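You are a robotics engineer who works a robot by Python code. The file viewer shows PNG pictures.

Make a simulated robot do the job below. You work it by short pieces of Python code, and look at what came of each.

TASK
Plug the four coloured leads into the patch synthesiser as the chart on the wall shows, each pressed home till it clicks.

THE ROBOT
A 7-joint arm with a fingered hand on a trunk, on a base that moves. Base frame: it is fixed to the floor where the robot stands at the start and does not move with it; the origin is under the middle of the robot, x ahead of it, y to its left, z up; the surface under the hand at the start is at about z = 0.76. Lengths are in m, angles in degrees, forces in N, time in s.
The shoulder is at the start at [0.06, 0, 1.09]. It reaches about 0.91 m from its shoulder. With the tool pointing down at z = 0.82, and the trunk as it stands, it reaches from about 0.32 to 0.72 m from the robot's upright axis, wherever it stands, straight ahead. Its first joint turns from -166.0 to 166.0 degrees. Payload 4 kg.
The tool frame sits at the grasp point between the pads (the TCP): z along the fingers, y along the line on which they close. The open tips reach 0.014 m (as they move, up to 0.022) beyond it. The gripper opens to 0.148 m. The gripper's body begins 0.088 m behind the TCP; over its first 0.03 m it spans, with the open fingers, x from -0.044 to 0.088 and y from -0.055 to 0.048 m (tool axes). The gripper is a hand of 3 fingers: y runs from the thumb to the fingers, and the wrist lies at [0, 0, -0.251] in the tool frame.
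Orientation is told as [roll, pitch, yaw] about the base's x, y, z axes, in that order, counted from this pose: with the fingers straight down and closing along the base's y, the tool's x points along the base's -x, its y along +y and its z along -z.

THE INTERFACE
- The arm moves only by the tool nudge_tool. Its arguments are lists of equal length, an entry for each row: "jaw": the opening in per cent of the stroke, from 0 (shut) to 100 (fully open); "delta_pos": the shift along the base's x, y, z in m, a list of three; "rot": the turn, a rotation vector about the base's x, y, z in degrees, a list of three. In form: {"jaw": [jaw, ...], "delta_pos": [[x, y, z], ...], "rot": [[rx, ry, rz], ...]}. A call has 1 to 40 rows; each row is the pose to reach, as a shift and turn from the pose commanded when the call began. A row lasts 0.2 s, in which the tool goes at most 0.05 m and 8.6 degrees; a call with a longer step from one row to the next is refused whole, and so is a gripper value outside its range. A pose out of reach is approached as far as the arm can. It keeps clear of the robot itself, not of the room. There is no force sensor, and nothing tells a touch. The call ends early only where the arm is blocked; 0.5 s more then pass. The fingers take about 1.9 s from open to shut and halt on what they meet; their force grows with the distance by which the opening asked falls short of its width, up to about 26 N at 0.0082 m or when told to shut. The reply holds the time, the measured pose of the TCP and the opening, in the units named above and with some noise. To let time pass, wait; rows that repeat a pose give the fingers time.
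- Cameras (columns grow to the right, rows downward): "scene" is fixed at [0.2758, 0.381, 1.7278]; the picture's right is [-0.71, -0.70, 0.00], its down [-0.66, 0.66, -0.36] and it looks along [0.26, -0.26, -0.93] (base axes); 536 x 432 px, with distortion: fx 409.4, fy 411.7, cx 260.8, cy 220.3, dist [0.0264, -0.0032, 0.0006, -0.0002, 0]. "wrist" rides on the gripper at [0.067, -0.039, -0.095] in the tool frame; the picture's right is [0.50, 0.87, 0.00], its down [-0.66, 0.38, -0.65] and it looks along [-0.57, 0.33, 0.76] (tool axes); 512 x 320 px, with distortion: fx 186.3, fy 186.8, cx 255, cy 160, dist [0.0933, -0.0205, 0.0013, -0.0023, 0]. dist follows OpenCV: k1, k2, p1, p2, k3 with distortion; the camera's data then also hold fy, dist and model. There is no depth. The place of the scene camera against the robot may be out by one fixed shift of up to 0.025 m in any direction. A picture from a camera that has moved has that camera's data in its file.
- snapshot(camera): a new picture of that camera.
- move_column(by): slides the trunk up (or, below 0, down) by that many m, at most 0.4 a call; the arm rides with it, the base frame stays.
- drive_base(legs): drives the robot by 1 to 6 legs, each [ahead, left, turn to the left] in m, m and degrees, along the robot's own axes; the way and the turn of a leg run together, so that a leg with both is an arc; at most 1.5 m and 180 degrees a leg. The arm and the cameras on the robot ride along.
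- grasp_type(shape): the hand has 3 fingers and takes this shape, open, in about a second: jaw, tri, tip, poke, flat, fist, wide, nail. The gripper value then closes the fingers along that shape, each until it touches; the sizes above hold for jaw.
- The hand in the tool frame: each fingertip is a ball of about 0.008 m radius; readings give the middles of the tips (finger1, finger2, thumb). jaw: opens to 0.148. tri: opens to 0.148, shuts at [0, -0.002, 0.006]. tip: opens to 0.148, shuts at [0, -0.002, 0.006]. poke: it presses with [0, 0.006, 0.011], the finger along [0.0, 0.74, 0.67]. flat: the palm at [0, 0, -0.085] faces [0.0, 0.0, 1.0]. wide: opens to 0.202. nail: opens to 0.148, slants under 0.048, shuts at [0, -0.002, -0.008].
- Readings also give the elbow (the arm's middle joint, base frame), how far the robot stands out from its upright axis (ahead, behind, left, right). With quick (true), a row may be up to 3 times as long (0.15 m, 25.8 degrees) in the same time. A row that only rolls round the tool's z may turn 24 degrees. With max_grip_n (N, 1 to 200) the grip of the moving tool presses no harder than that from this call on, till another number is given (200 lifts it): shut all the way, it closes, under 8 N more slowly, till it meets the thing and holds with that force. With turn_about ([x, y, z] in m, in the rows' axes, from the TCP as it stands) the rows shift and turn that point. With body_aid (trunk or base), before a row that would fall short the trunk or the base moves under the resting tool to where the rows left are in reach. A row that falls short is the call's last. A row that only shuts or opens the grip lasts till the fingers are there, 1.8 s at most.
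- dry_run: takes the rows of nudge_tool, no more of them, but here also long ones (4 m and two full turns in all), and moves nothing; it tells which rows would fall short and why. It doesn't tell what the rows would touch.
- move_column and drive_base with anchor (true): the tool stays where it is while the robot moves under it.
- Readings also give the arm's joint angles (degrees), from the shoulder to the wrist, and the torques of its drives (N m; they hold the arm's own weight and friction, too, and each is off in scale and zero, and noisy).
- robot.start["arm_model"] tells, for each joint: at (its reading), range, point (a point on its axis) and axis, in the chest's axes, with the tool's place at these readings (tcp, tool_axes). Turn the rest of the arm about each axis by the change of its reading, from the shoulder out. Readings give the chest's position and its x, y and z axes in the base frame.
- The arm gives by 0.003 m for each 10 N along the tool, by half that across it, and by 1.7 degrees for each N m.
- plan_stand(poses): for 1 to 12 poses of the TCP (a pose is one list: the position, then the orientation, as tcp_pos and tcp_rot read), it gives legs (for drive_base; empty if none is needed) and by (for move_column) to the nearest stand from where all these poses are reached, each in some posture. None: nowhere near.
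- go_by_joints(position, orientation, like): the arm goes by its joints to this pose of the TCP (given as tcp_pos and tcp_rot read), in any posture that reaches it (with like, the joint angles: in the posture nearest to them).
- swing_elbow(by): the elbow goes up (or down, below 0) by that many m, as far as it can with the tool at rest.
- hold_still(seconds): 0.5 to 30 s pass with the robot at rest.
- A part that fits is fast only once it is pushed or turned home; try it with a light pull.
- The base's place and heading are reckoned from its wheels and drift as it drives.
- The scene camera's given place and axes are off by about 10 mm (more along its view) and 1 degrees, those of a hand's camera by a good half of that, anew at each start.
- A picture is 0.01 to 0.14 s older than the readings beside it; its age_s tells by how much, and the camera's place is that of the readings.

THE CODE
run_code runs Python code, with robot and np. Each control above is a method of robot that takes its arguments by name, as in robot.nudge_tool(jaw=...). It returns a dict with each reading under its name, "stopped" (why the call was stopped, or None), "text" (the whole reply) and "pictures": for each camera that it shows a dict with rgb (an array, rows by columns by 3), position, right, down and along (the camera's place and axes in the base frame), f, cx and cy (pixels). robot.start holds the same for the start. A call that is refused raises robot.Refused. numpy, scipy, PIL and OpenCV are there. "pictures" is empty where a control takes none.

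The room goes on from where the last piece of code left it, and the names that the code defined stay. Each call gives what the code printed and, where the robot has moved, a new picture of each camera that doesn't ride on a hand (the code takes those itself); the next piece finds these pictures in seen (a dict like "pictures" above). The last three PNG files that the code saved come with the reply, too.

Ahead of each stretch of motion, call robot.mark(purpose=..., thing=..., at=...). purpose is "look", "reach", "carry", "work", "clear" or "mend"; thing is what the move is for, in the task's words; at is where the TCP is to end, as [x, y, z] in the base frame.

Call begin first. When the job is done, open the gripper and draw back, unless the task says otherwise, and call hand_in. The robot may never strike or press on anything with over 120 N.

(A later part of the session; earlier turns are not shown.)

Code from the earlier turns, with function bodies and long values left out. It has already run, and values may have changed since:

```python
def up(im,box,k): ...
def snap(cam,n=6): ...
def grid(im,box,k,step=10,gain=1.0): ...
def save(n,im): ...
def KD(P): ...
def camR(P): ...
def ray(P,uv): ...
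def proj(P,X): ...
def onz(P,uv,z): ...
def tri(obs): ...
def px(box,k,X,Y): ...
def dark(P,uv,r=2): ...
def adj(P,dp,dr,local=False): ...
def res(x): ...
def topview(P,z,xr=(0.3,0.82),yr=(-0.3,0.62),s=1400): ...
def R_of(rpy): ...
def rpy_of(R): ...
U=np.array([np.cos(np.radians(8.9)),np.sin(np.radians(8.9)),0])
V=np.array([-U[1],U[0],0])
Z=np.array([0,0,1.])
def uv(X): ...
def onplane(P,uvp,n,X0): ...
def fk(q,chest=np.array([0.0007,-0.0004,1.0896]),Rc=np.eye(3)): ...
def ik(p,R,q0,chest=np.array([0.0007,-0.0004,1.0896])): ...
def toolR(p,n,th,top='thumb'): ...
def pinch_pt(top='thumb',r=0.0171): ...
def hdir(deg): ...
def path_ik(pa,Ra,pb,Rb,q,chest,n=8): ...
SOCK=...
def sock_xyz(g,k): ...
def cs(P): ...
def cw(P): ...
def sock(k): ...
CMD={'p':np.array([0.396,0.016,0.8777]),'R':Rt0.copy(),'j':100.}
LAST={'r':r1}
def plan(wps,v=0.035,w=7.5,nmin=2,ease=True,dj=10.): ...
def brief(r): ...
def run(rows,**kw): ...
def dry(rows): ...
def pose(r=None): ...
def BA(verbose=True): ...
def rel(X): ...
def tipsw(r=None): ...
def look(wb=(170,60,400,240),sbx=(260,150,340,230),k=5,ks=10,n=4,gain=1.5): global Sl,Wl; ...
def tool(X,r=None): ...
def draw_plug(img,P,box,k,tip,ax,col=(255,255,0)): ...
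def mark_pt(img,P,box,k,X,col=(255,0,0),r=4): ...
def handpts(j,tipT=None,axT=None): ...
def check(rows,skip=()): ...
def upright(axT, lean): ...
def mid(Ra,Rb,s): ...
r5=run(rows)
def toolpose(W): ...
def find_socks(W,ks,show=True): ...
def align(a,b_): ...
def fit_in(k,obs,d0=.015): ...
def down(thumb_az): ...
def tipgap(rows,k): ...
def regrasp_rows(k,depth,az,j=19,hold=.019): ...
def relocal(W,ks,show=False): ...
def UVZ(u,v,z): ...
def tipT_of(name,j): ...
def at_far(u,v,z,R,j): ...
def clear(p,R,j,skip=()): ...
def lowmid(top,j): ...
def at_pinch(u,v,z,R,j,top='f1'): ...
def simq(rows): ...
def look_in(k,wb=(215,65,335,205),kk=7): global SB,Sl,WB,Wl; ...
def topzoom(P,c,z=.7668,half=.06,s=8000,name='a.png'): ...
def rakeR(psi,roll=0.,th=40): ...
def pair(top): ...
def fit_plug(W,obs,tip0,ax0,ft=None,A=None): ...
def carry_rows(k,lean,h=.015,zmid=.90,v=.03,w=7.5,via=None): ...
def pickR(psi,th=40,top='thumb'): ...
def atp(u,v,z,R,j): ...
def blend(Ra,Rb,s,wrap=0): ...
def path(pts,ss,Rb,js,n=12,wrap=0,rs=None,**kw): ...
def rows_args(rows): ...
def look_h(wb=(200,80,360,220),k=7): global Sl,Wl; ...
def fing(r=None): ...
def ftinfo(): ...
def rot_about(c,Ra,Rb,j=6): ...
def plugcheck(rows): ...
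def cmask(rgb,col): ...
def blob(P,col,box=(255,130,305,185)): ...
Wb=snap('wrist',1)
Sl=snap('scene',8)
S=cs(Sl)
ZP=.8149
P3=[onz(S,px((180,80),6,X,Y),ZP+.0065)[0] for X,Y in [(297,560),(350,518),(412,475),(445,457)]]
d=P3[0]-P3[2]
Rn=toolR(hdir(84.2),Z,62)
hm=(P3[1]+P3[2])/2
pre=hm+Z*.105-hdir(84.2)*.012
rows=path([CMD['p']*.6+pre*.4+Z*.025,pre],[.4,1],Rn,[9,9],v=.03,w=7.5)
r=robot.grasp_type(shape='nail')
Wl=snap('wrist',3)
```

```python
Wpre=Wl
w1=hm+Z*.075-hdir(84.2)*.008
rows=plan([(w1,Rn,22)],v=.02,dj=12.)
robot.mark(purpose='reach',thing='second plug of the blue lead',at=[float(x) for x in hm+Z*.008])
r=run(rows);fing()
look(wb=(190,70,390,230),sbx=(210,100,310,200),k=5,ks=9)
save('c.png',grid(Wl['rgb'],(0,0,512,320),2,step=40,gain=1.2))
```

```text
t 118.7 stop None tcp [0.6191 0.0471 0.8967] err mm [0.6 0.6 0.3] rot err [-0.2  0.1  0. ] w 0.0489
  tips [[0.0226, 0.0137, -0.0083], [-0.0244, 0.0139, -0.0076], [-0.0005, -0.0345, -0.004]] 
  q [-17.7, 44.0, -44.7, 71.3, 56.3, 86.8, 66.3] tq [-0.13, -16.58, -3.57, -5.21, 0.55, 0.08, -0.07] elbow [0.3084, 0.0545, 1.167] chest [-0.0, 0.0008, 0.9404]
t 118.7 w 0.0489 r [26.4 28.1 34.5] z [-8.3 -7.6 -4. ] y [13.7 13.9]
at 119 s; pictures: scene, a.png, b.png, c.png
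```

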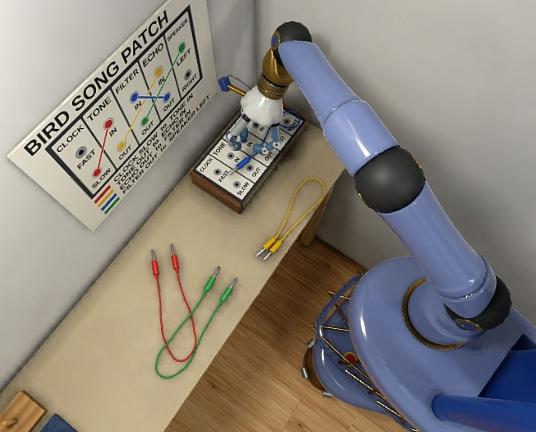

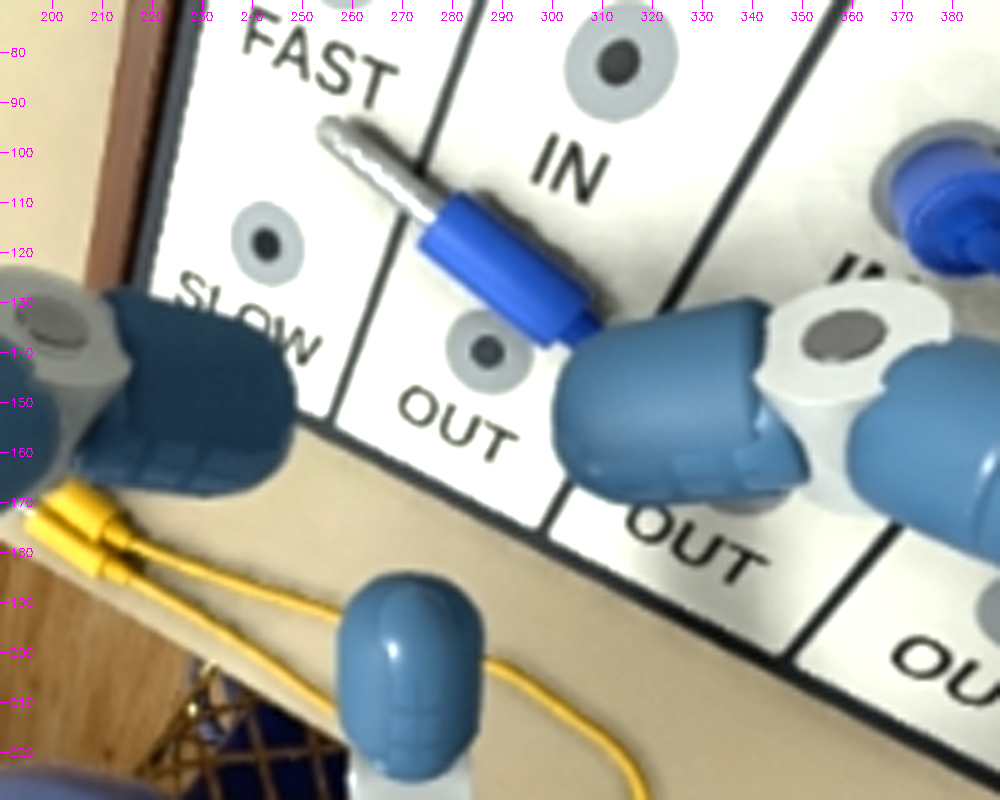

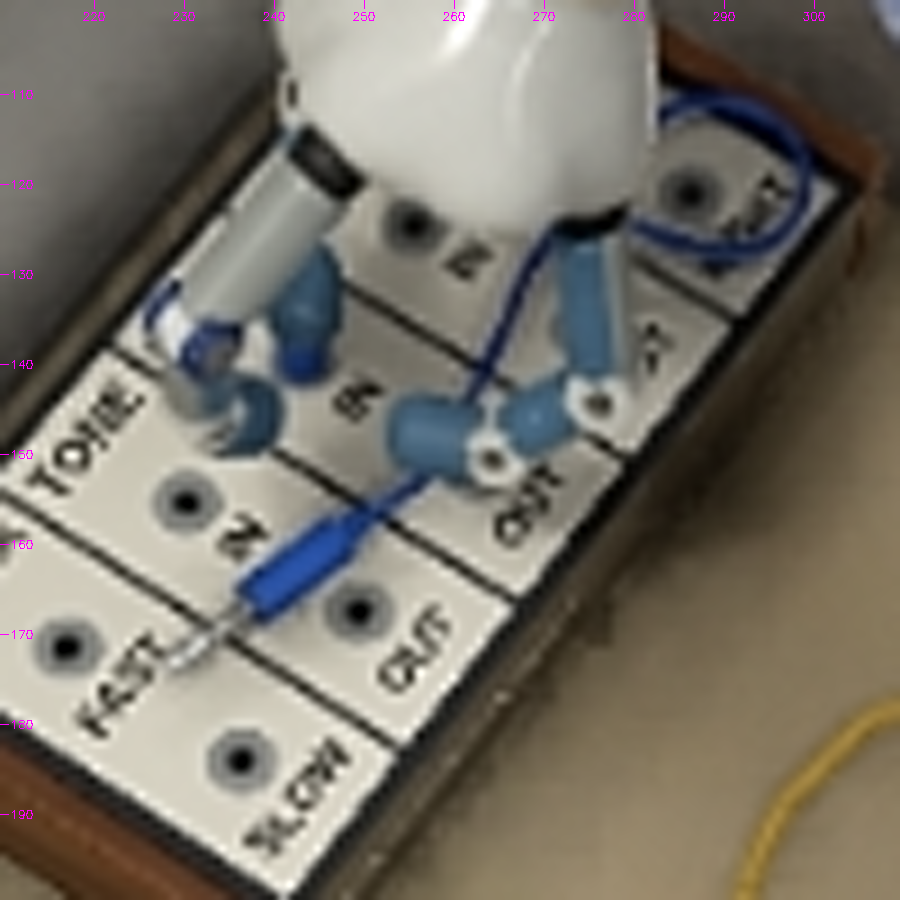

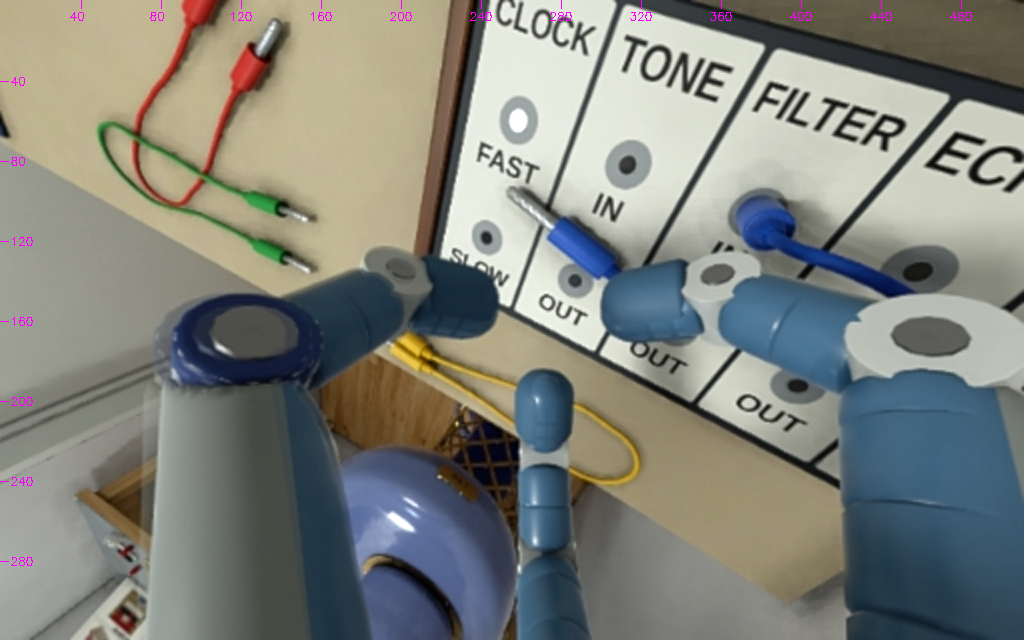

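```python
r=robot.snapshot(camera='wrist');LAST['r']=r;print(r['text'])
look(wb=(130,90,430,290),sbx=(210,100,310,200),k=4,ks=9)
```

```text
taken
at 119 s; pictures: a.png, b.png
```

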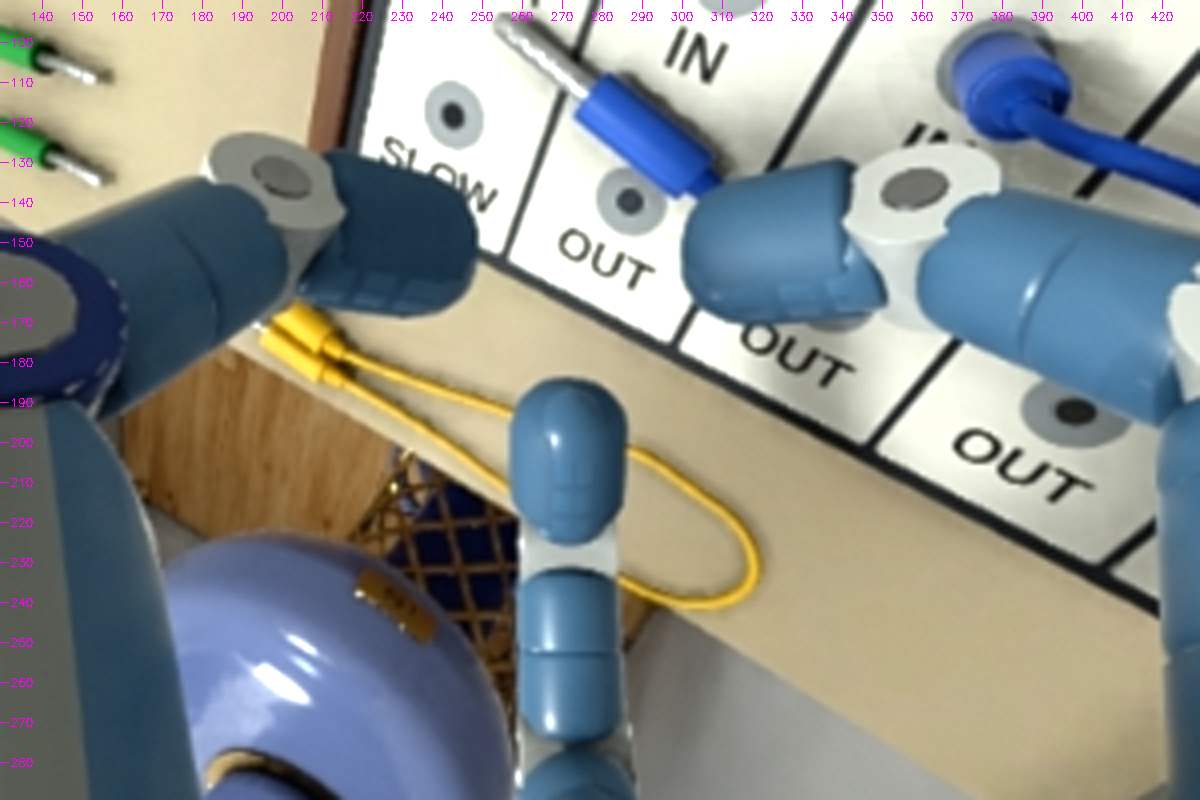

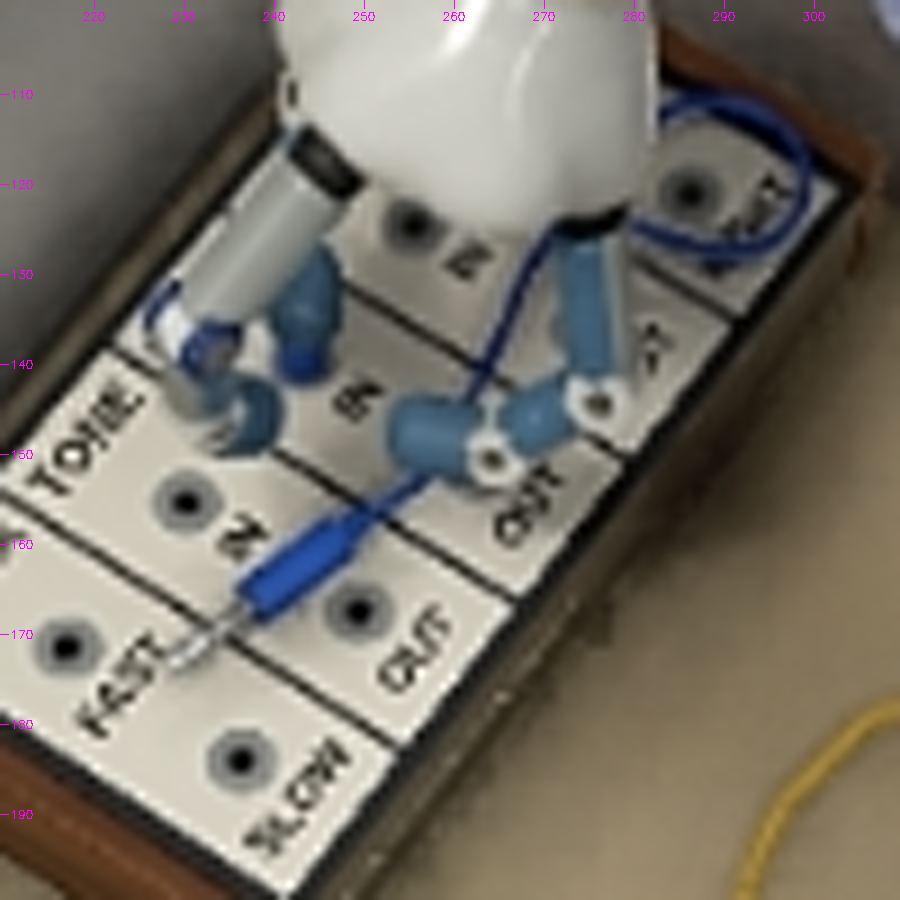

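```python
W=cw(Wl);p,R=toolpose(Wl)
def infinger(W,p,R,pix,ang,off):
    a=np.radians(ang);e=np.array([np.cos(a),np.sin(a),0]);n=np.array([-np.sin(a),np.cos(a),0])
    if n@np.array([.067,-.039,0])<0:n=-n
    X=onplane(W,np.array(pix,float),p+R@(n*off),R@n);X=R.T@(np.ravel(X)-p);return (np.array([X@e,X[2]])*1000).round(1)
try:
    print('f1 tip',infinger(W,p,R,(313.7,153),30,0),'distal',infinger(W,p,R,(358.8,137),30,.008),'mid',infinger(W,p,R,(463,168),30,.0095))
    print('th tip',infinger(W,p,R,(236,152),270,0),'distal',infinger(W,p,R,(200.5,133.7),270,.008),'mid',infinger(W,p,R,(126,166),270,.0095))
    W=cw(Wb);p,R=toolpose(Wb)
    print('jaw: f1 tip',infinger(W,p,R,(297,144),30,0),'distal',infinger(W,p,R,(326,140),30,.008))
except Exception as e: print(e)
```

```text
f1 tip [  6.7 305.7] distal [121.2 321.7] mid [283.6 244.2]
th tip [-100.6  433.3] distal [ 31.8 490.7] mid [215.3 428.9]
jaw: f1 tip [ -6.3 191.7] distal [ 41.4 184.7]
at 119 s; pictures: none, as the robot has not moved
```

```python
def infinger(W,p,R,pix,ang,off):
    a=np.radians(ang);e=np.array([np.cos(a),np.sin(a),0]);n=np.array([-np.sin(a),np.cos(a),0])
    if n@np.array([.067,-.039,0])<0:n=-n
    X=onplane(W,np.array(pix,float),R@n,p+R@(n*off));X=R.T@(np.ravel(X)-p);return (np.array([X@e,X[2]])*1000).round(1)
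W=cw(Wl);p,R=toolpose(Wl)
print('f1 tip',infinger(W,p,R,(313.7,153),30,0),'distal',infinger(W,p,R,(358.8,137),30,.008),'mid',infinger(W,p,R,(463,168),30,.0095))
print('th tip',infinger(W,p,R,(236,152),270,0),'distal',infinger(W,p,R,(200.5,133.7),270,.008),'mid',infinger(W,p,R,(126,166),270,.0095))
obs=[]
S=cs(Sl)
for nm,a,b in [('tip',px((190,70),5,335,133),px((210,100),9,178,660)),('front',px((190,70),5,447,221),px((210,100),9,250,602)),('rear',px((190,70),5,565,318),px((210,100),9,343,536))]:
    print(nm,uv(onz(W,a,ZP+.0065)).round(4),uv(onz(S,b,ZP+.0065)).round(4))
print('TOUT',uv(onz(W,px((190,70),5,488,351),ZP)),'TIN',uv(onz(W,px((190,70),5,619,62),ZP)),'SLOW',uv(onz(W,px((190,70),5,266,244),ZP)))
W=cw(Wb);p,R=toolpose(Wb)
print('jaw: f1 tip',infinger(W,p,R,(297,144),30,0),'distal',infinger(W,p,R,(326,140),30,.008))
```

```text
f1 tip [24.8 -6.7] distal [ 45.4 -16.7] mid [ 61.4 -46.2]
th tip [25.2 -6.3] distal [ 46.5 -14.9] mid [ 62.  -46.3]
tip [[0.6309 0.0002 0.8214]] [[0.6305 0.0004 0.8214]]
front [[ 0.6245 -0.0268  0.8214]] [[ 0.625  -0.0248  0.8214]]
rear [[ 0.6169 -0.055   0.8214]] [[ 0.6162 -0.0556  0.8214]]
TOUT [[ 0.6014 -0.0435  0.8149]] TIN [[ 0.6593 -0.0435  0.8149]] SLOW [[0.6013 0.0107 0.8149]]
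jaw: f1 tip [17.3  6.7] distal [32.9 -9.9]
at 119 s; pictures: none, as the robot has not moved
```

```python
SHAPE={'s':'nail'}
_hp=handpts
def handpts(j,tipT=None,axT=None):
    if SHAPE['s']!='nail': return _hp(j)
    r=.008+j*.00074;pts=[]
    for a in np.radians([30,150,270]):
        e=np.array([np.cos(a),np.sin(a),0]);dj=np.array([r+.021,-.0165]);mj=np.array([.0615+.3*(r-.025),-.046])
        for rr,zz,rad in [(r,-.0075,.008),(dj[0],dj[1],.009),((dj[0]+mj[0])/2,(dj[1]+mj[1])/2,.009),(mj[0],mj[1],.011),((mj[0]+.032)/2,-.070,.01),(.032,-.095,.014)]:
            pts.append(np.r_[e*rr+[0,0,zz],rad])
    pts+=[[0,0,-.12,.046],[0,0,-.18,.036],[0,0,-.251,.042],[.071,-.041,-.10,.017],[.05,-.03,-.115,.01]]
    return np.array(pts)
def nmid(j): return np.array([0,(.008+j*.00074)/2,-.0075])
tipw=UVZ(.6309,.0010,ZP+.0065);rearw=UVZ(.6167,-.0548,ZP+.0065);axw=(tipw-rearw)/np.linalg.norm(tipw-rearw)
print(np.degrees(np.arctan2(axw[1],axw[0])))
pin_=rearw+axw*.013
for psi in (30,35,40,45):
    Rx=toolR(hdir(98.9-psi),Z,62);c=pin_+Z*.003-Rx@nmid(12)
    for j in (21,12): check([(c,Rx,j)])
```

```text
84.62241095228681
rows 1 {'table': (54, 0, 0), 'back': (49, 0, 21), 'right': (101, 0, 20), 'box': (-1, 0, 0), 'FIN': (-4, 0, 3)}
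rows 1 {'table': (55, 0, 0), 'back': (49, 0, 21), 'right': (101, 0, 20), 'box': (1, 0, 0), 'FIN': (-4, 0, 3)}
rows 1 {'table': (54, 0, 0), 'back': (53, 0, 21), 'right': (106, 0, 20), 'box': (-1, 0, 0), 'FIN': (2, 0, 3)}
rows 1 {'table': (55, 0, 0), 'back': (53, 0, 21), 'right': (106, 0, 20), 'box': (1, 0, 0), 'FIN': (2, 0, 3)}
rows 1 {'table': (54, 0, 0), 'back': (57, 0, 21), 'right': (112, 0, 20), 'box': (-1, 0, 0), 'FIN': (7, 0, 2)}
rows 1 {'table': (55, 0, 0), 'back': (57, 0, 21), 'right': (112, 0, 20), 'box': (1, 0, 0), 'FIN': (7, 0, 3)}
rows 1 {'table': (54, 0, 0), 'back': (61, 0, 21), 'right': (118, 0, 20), 'box': (-1, 0, 0), 'FIN': (11, 0, 2)}
rows 1 {'table': (55, 0, 0), 'back': (61, 0, 21), 'right': (118, 0, 20), 'box': (1, 0, 0), 'FIN': (13, 0, 2)}
at 119 s; pictures: none, as the robot has not moved
```

```python
Rn=toolR(hdir(98.9-42),Z,62);cN=pin_+Z*.003-Rn@nmid(12)-U*.001
LAST['r']=dict(r5) if False else LAST['r']
rows=plan([(cN+Z*.045-U*.008,mid(CMD['R'],Rn,.9),21),(cN+Z*.012,Rn,21)],v=.015)
check(rows)
r=run(rows);fing();print([(uv(t)-[0,0,ZP]).round(4) for t in tipsw()])
look(wb=(190,70,390,230),sbx=(210,110,290,190),k=5,ks=10)
```

```text
rows 8 {'table': (66, 7, 0), 'back': (48, 0, 21), 'right': (76, 0, 20), 'box': (11, 7, 0), 'FIN': (9, 7, 2)}
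t 121.1 stop None tcp [0.6227 0.0644 0.8335] err mm [-1.3  1.1 -0.2] rot err [ 0.  -0.1  0.1] w 0.0318
  tips [[0.0203, 0.0121, -0.0075], [-0.0206, 0.0122, -0.0079], [-0.0003, -0.0241, -0.0077]] 
  q [-28.6, 41.4, -48.5, 91.6, 65.4, 64.0, 79.8] tq [-0.21, -15.77, -4.3, -5.06, 0.43, -0.02, -0.12] elbow [0.2842, 0.0912, 1.1779] chest [-0.0003, -0.0006, 0.9405]
t 121.1 w 0.0318 r [23.6 23.9 24.1] z [-7.5 -7.9 -7.7] y [12.1 12.2]
[array([ 0.6308, -0.0568,  0.0196]), array([ 0.6002, -0.0297,  0.0198]), array([ 0.6367, -0.0194,  0.0367])]
at 121 s; pictures: scene, a.png, b.png
```

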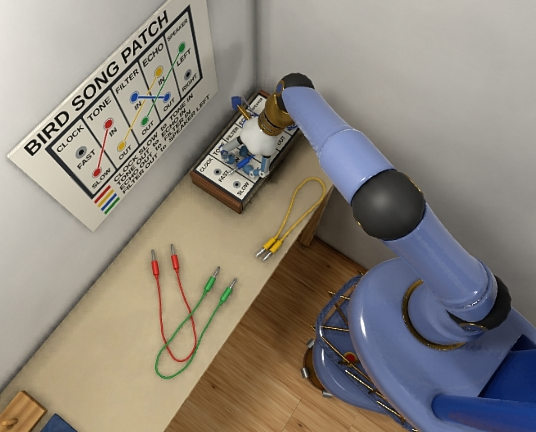

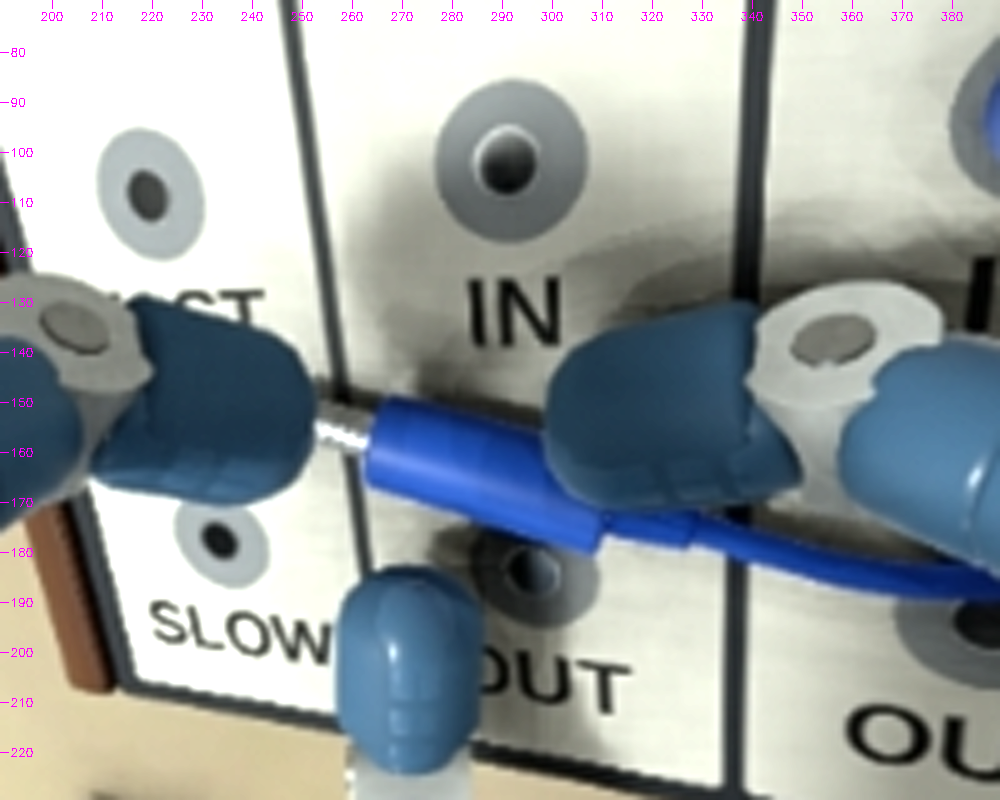

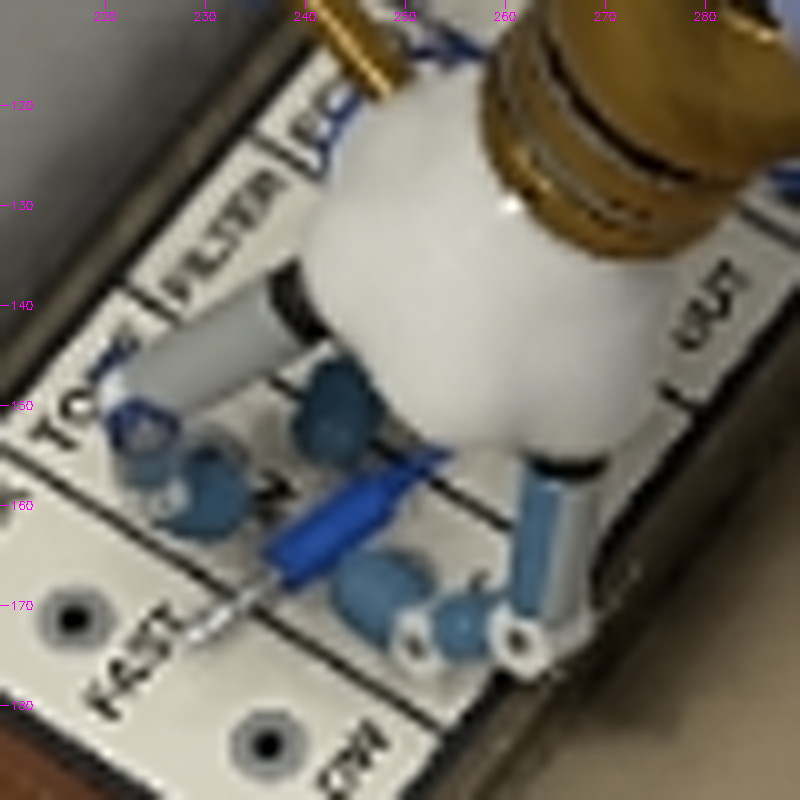

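```python
cN2=cN+U*.0042+V*.002+Z*.0005
rows=[(cN2+Z*.008,Rn,21),(cN2+Z*.003,Rn,21),(cN2,Rn,21)]
check(rows)
r=run(rows);fing();print([(uv(t)-[0,0,ZP]).round(4) for t in tipsw()])
look(wb=(190,70,390,230),sbx=(210,110,290,190),k=5,ks=10)
```

```text
rows 3 {'table': (54, 2, 0), 'back': (55, 0, 21), 'right': (116, 0, 20), 'box': (0, 2, 0), 'FIN': (6, 0, 2)}
t 122.0 stop None tcp [0.6267 0.0654 0.823 ] err mm [-1.1 -0.5  0.8] rot err [-0.  -0.2  0.2] w 0.0318
  tips [[0.0203, 0.0121, -0.0075], [-0.0199, 0.0102, -0.0083], [-0.0003, -0.0241, -0.0077]] 
  q [-28.1, 42.7, -47.5, 91.3, 66.3, 63.1, 79.2] tq [0.14, -15.17, -3.89, -4.56, 0.36, 0.01, -0.11] elbow [0.29, 0.0899, 1.1697] chest [-0.0004, -0.0006, 0.9405]
t 122.0 w 0.0318 r [23.6 22.4 24.1] z [-7.5 -8.3 -7.7] y [12.1 10.2]
[array([ 0.6349, -0.0565,  0.0091]), array([ 0.6058, -0.0287,  0.0105]), array([ 0.6408, -0.019 ,  0.0262])]
at 122 s; pictures: scene, a.png, b.png
```

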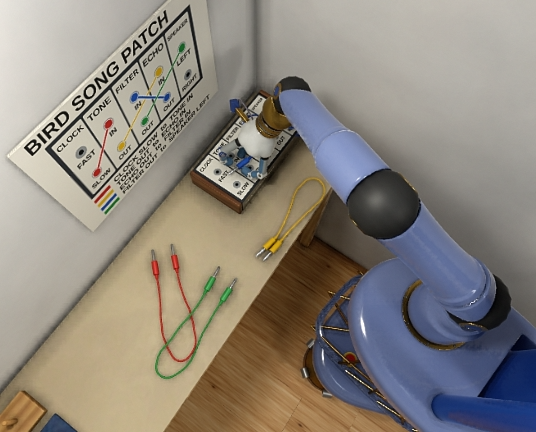

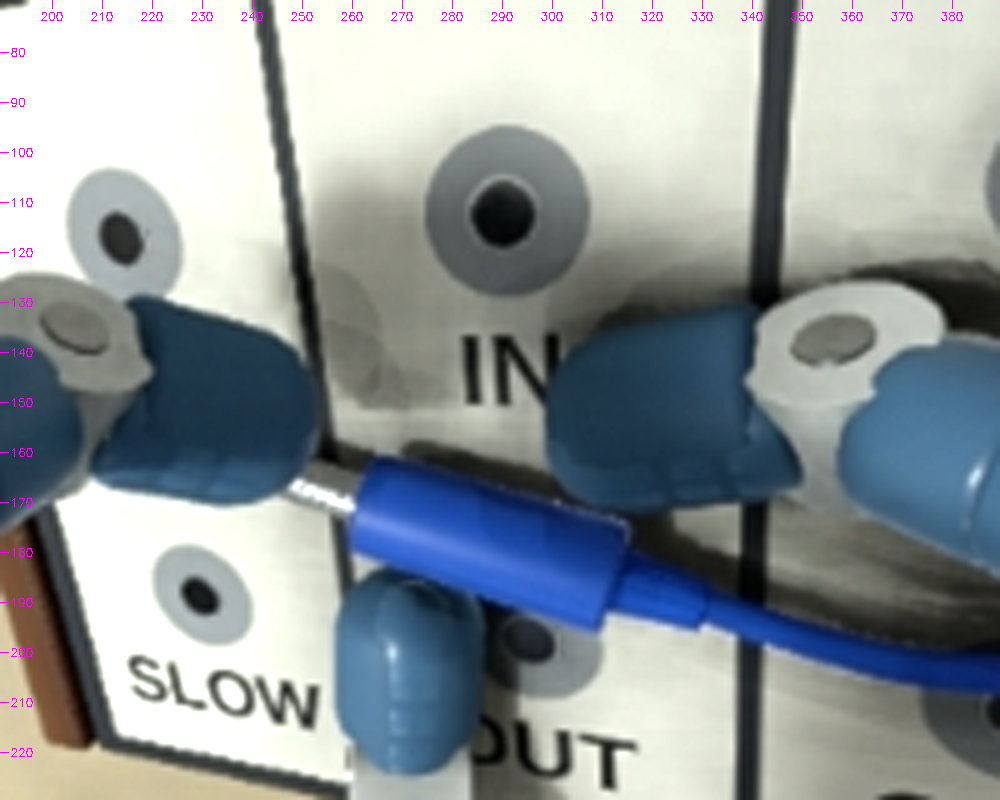

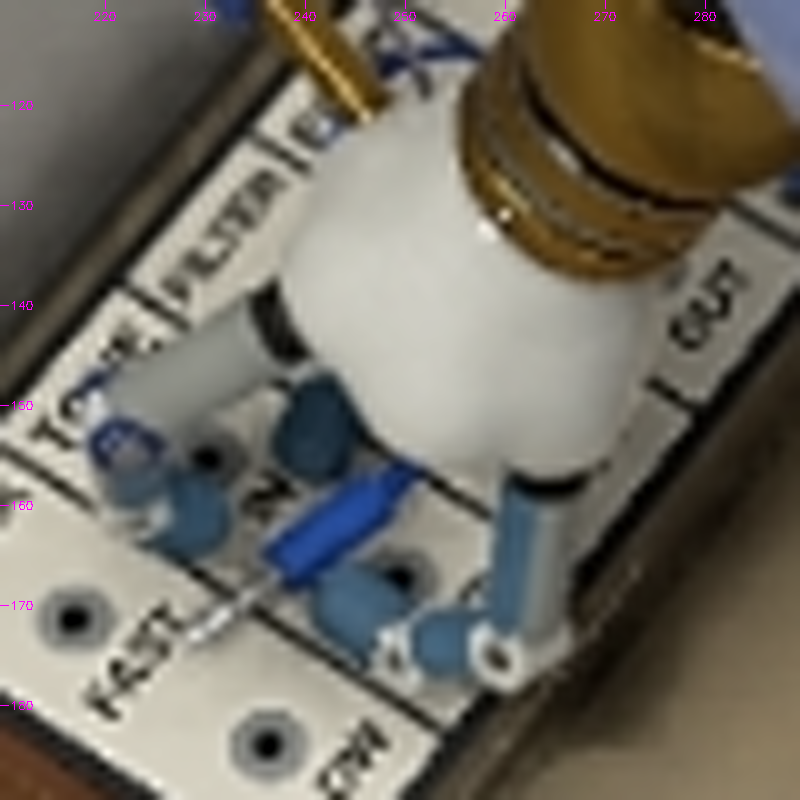

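```python
cN3=cN2-Z*.002
r=run([(cN3,Rn,21),(cN3,Rn,0)],max_grip_n=5);fing();print([(uv(t)-[0,0,ZP]).round(4) for t in tipsw()])
look(wb=(190,90,390,250),sbx=(210,110,290,190),k=5,ks=10)
```

```text
t 123.7 stop None tcp [0.6261 0.0652 0.8205] err mm [-1.7 -0.7  0.3] rot err [-0.  -0.2  0.2] w 0.0136
  tips [[0.0118, 0.0057, -0.0091], [-0.0139, 0.006, -0.0082], [-0.0002, -0.0139, -0.0099]] 
  q [-28.1, 42.8, -47.3, 91.4, 66.5, 62.9, 79.0] tq [0.29, -15.34, -4.14, -4.95, 0.34, -0.04, -0.08] elbow [0.2913, 0.0917, 1.169] chest [-0.0004, -0.0005, 0.9405]
t 123.7 w 0.0136 r [13.1 15.1 13.9] z [-9.1 -8.2 -9.9] y [5.7 6. ]
[array([ 0.6312, -0.0472,  0.011 ]), array([ 0.6122, -0.03  ,  0.01  ]), array([ 0.6335, -0.0266,  0.0209])]
at 124 s; pictures: scene, a.png, b.png
```

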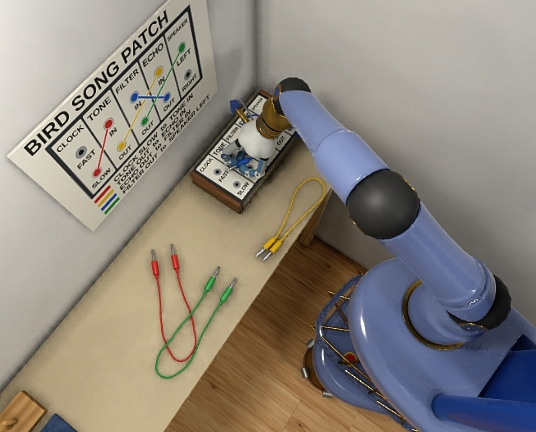

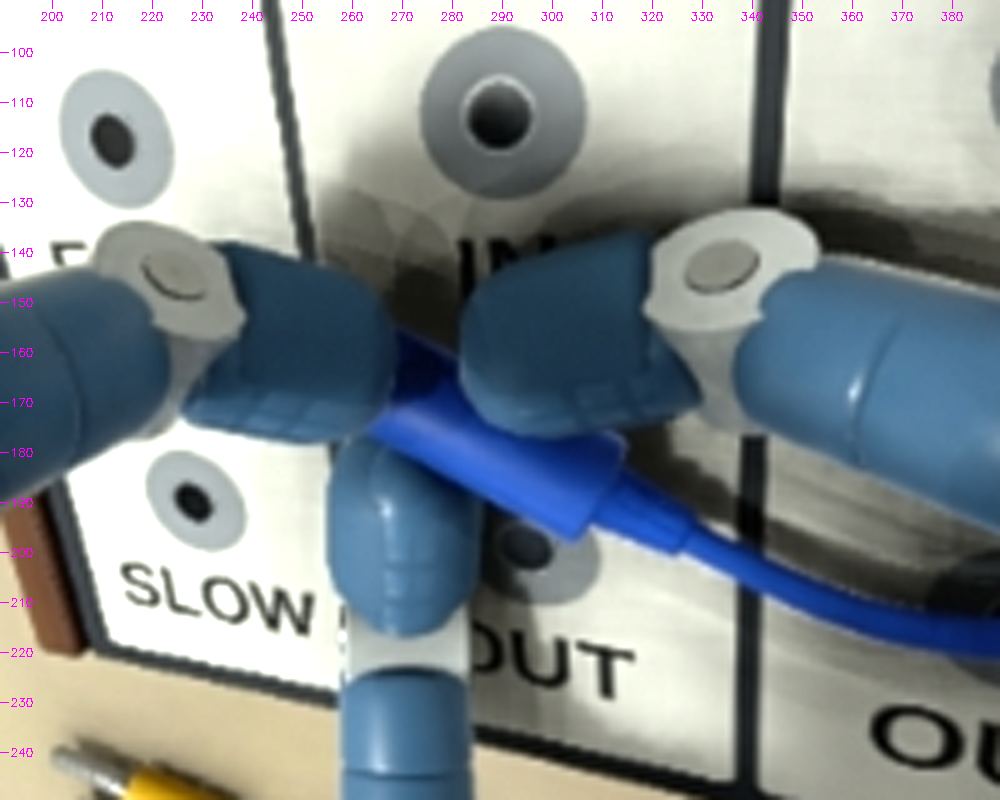

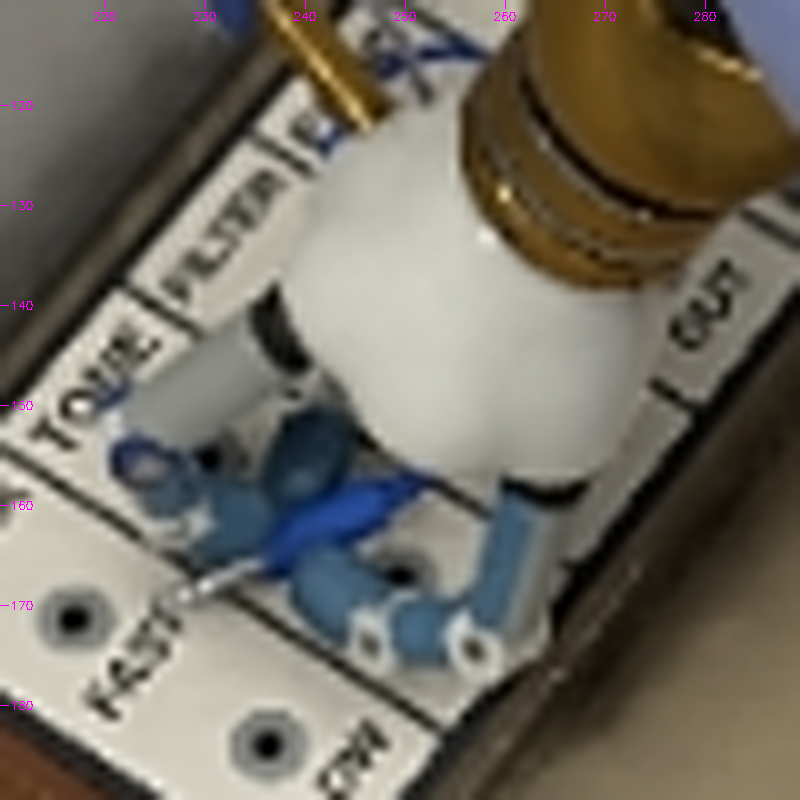

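```python
p,R=toolpose(Wl);W=cw(Wl);S=cs(Sl);wb=(190,90)
obs=[(W,px(wb,5,598,488),.062,.7),(W,px(wb,5,688,535),.0715,.7),(W,px(wb,5,388,378),.03,1.5),(S,px((210,110),10,178,598),.003,.5),(S,px((210,110),10,372,508),.062,.7),(S,px((210,110),10,268,560),.03,.7)]
tip0=R.T@(UVZ(.638,0,ZP+.0065)-p);ax0=R.T@hdir(98.9-27)
tipT,axT=fit_plug(Wl,obs,tip0,ax0,None);ftinfo()
for s in (0,.03,.046,.062): print(s,(uv(p+R@(tipT-axT*s))-[0,0,ZP]).round(4))
im=grid(Wl['rgb'],(190,90,390,250),5,gain=1.5);draw_plug(im,W,wb,5,p+R@tipT,R@axT);save('a.png',im)
```

```text
tip [-0.0133 -0.0284  0.0149] ax [-0.2634 -0.8523  0.452 ] res [ 2.4  1.2 -1.6 -0.9 -1.8 -0.8 -1.6  1.2  2.  -0.8  0.2 -0.4] sd [1.1 0.9 1.7]
  tips along [46.5 39.6 27. ] across [ -5.3  -4.3 -15.1] dist [14.3 12.2 16.4]
0 [0.6421 0.0003 0.006 ]
0.03 [ 0.6287 -0.0265  0.0059]
0.046 [ 0.6215 -0.0408  0.0059]
0.062 [ 0.6143 -0.0551  0.0058]
at 124 s; pictures: a.png
```

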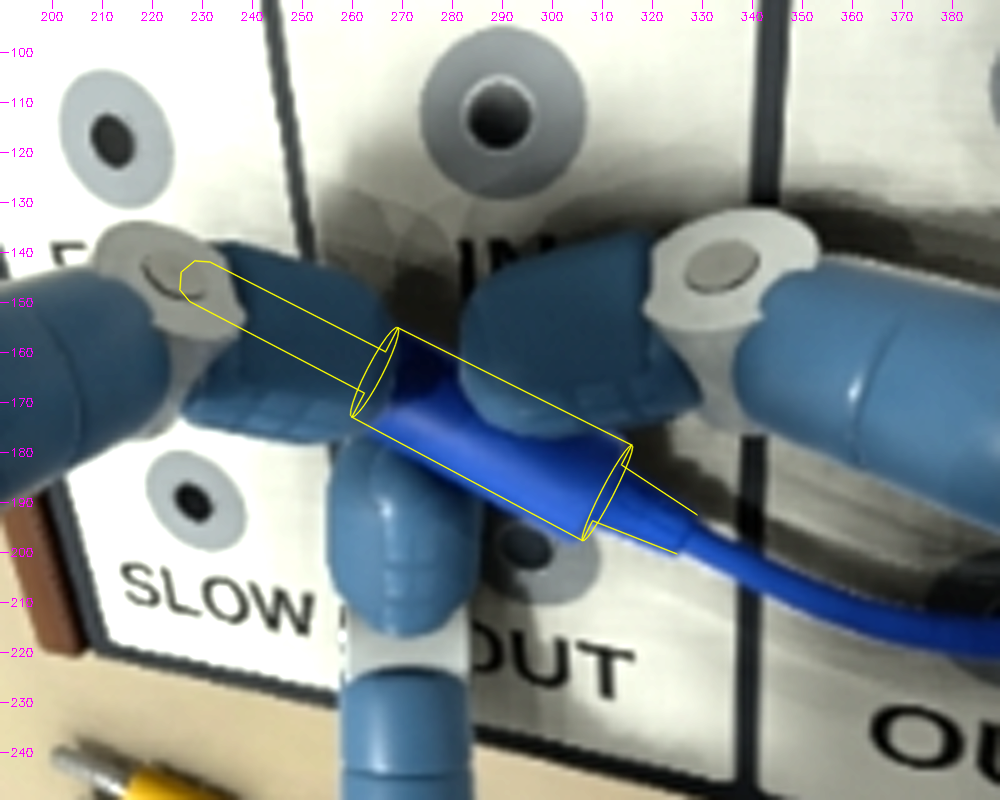

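```python
cN4=cN3-Z*.003
r=run([(cN4,Rn,0),(cN4,Rn,0)]);fing();print([(uv(t)-[0,0,ZP]).round(4) for t in tipsw()])
Wa=snap('wrist',1);save('c.png',grid(Wa['rgb'],(190,90,390,250),5,gain=1.5))
robot.mark(purpose='carry',thing='second plug of the blue lead, to ECHO OUT',at=[float(x) for x in sock('EOUT')+Z*.05])
r=run([(cN4+Z*.008,Rn,0),(cN4+Z*.016,Rn,0)]);fing();print([(uv(t)-[0,0,ZP]).round(4) for t in tipsw()])
look(wb=(190,90,390,250),sbx=(210,110,290,190),k=5,ks=10,n=2)
```

```text
t 124.2 stop None tcp [0.626  0.0651 0.82  ] err mm [-1.8 -0.8  2.8] rot err [ 0.  -0.4  0.3] w 0.014
  tips [[0.0126, 0.006, -0.0087], [-0.0139, 0.006, -0.0082], [-0.0002, -0.0139, -0.0099]] 
  q [-28.0, 42.9, -47.2, 91.5, 66.7, 62.8, 78.7] tq [0.11, -12.04, -3.51, -3.23, -0.38, -0.05, -0.07] elbow [0.2913, 0.0917, 1.169] chest [-0.0007, -0.0006, 0.9407]
t 124.2 w 0.014 r [14.  15.1 13.9] z [-8.7 -8.2 -9.9] y [6. 6.]
[array([ 0.6317, -0.0479,  0.01  ]), array([ 0.612 , -0.0301,  0.0094]), array([ 0.6334, -0.0267,  0.0204])]
t 125.0 stop None tcp [0.6262 0.0664 0.8326] err mm [-1.6  0.5 -0.6] rot err [-0.  -0.2  0.2] w 0.0133
  tips [[0.0118, 0.006, -0.0087], [-0.0139, 0.006, -0.0082], [0.0008, -0.0129, -0.0091]] 
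  q [-28.3, 41.7, -47.9, 90.7, 65.2, 63.8, 80.4] tq [-0.34, -15.92, -4.37, -5.35, 0.42, 0.08, -0.07] elbow [0.285, 0.0911, 1.1733] chest [-0.0003, -0.0005, 0.9405]
t 125.0 w 0.0133 r [13.2 15.1 12.9] z [-8.7 -8.2 -9.1] y [6. 6.]
[array([ 0.6315, -0.0461,  0.0226]), array([ 0.6125, -0.0288,  0.0221]), array([ 0.6342, -0.0265,  0.0318])]
at 125 s; pictures: scene, c.png, a.png, b.png
```

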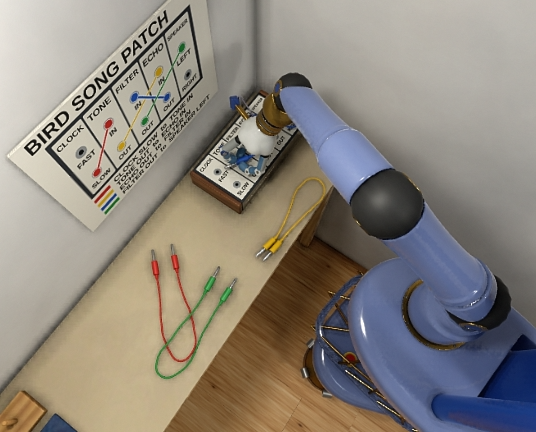

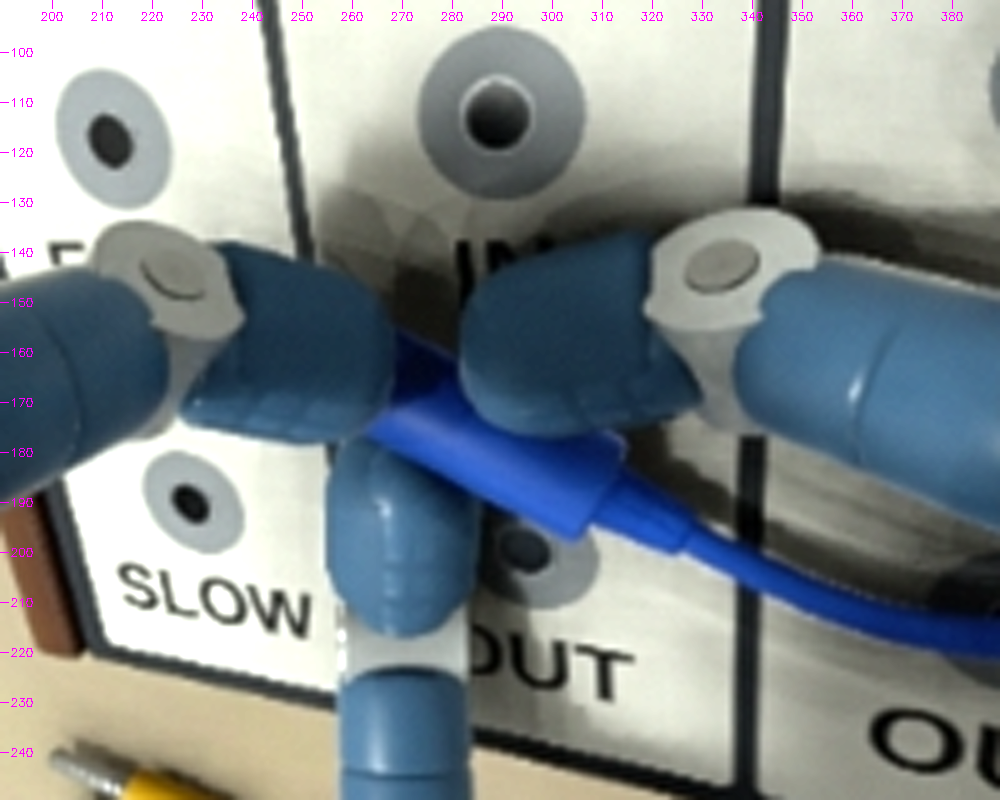

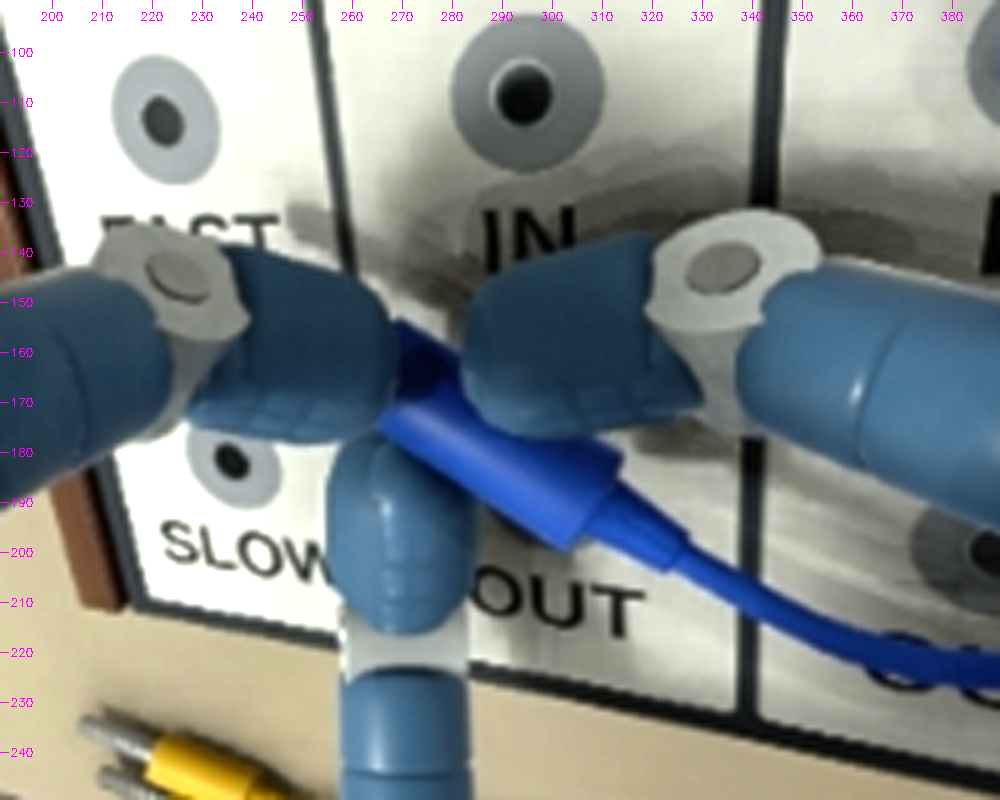

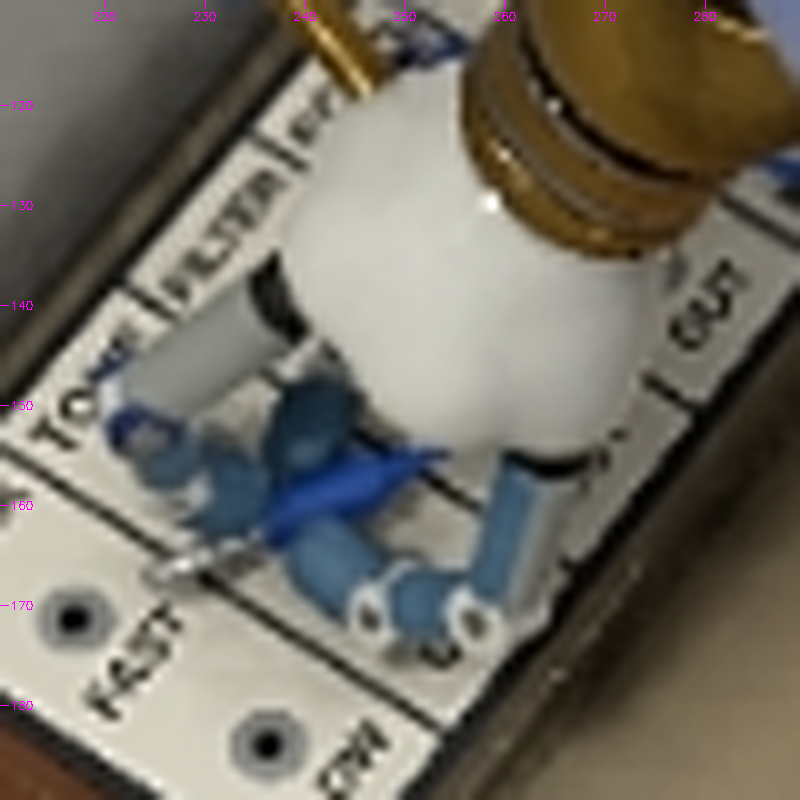

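```python
bx=(255,140,330,210);print(blob(Wl,'blue',bx))
Wb=snap('wrist',3);print(blob(Wb,'blue',bx))
p,R=toolpose(Wl);W=cw(Wl);S=cs(Sl);wb=(190,90)
obs=[(W,px(wb,5,594,502),.062,.7),(W,px(wb,5,678,555),.0715,.7),(W,px(wb,5,395,372),.03,1.5),(S,px((210,110),10,172,572),.003,.5),(S,px((210,110),10,372,478),.062,.7),(S,px((210,110),10,268,530),.03,.7)]
tipT,axT=fit_plug(Wl,obs,tipT,axT,None);ftinfo()
for s in (0,.03,.046,.062): print(s,(uv(p+R@(tipT-axT*s))-[0,0,ZP]).round(4))
im=grid(Wb['rgb'],(190,90,390,250),5,gain=1.5);draw_plug(im,W,wb,5,p+R@tipT,R@axT);save('a.png',im)
```

```text
(810, np.float64(298.9), np.float64(186.2))
(821, np.float64(298.5), np.float64(185.9))
tip [-0.0106 -0.0269  0.0189] ax [-0.216  -0.8044  0.5535] res [ 1.6  0.7 -1.3 -0.7 -2.1 -1.5 -0.1  0.6  2.9 -1.2  0.7 -0.5] sd [1.1 1.1 1.6]
  tips along [46.6 40.7 29.2] across [ -4.   -3.6 -15.1] dist [13.3 12.9 16. ]
0 [ 0.6435 -0.0029  0.014 ]
0.03 [ 0.6289 -0.0289  0.0173]
0.046 [ 0.6211 -0.0428  0.0191]
0.062 [ 0.6133 -0.0566  0.0209]
at 125 s; pictures: a.png
```

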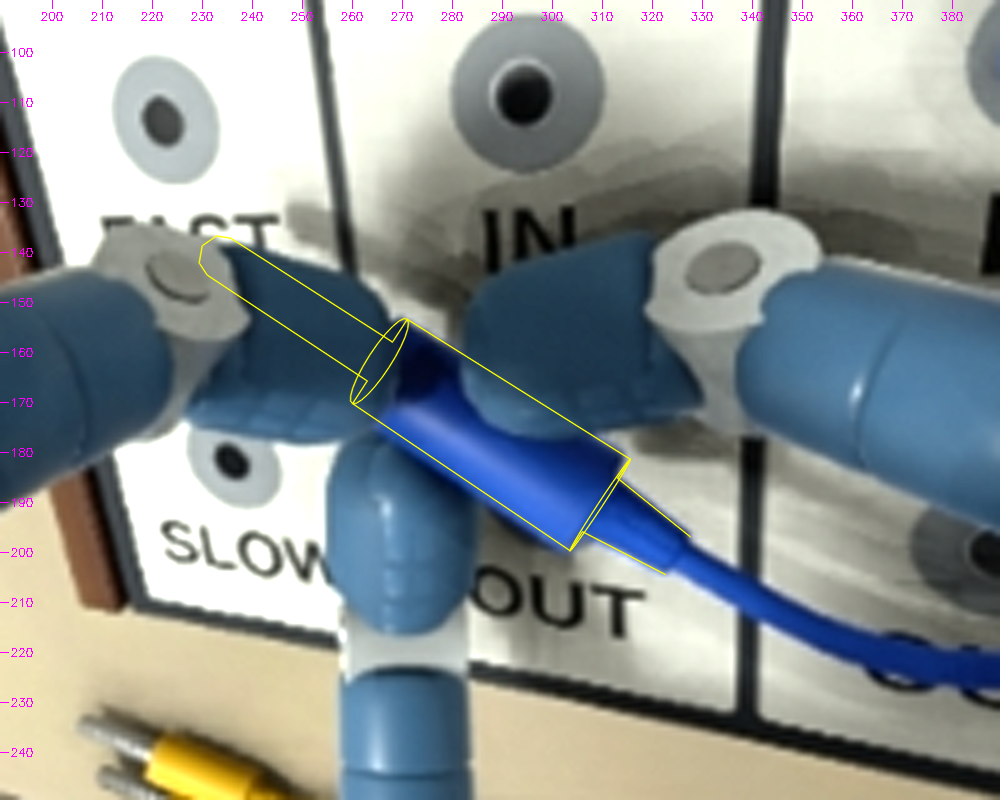

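```python
Wl=snap('wrist',8);Sl=snap('scene',12)
save('a.png',grid(Wl['rgb'],(250,140,350,220),10,gain=1.5,step=10));save('b.png',grid(Sl['rgb'],(218,145,263,180),22,step=5))
```

```text
at 125 s; pictures: a.png, b.png
```

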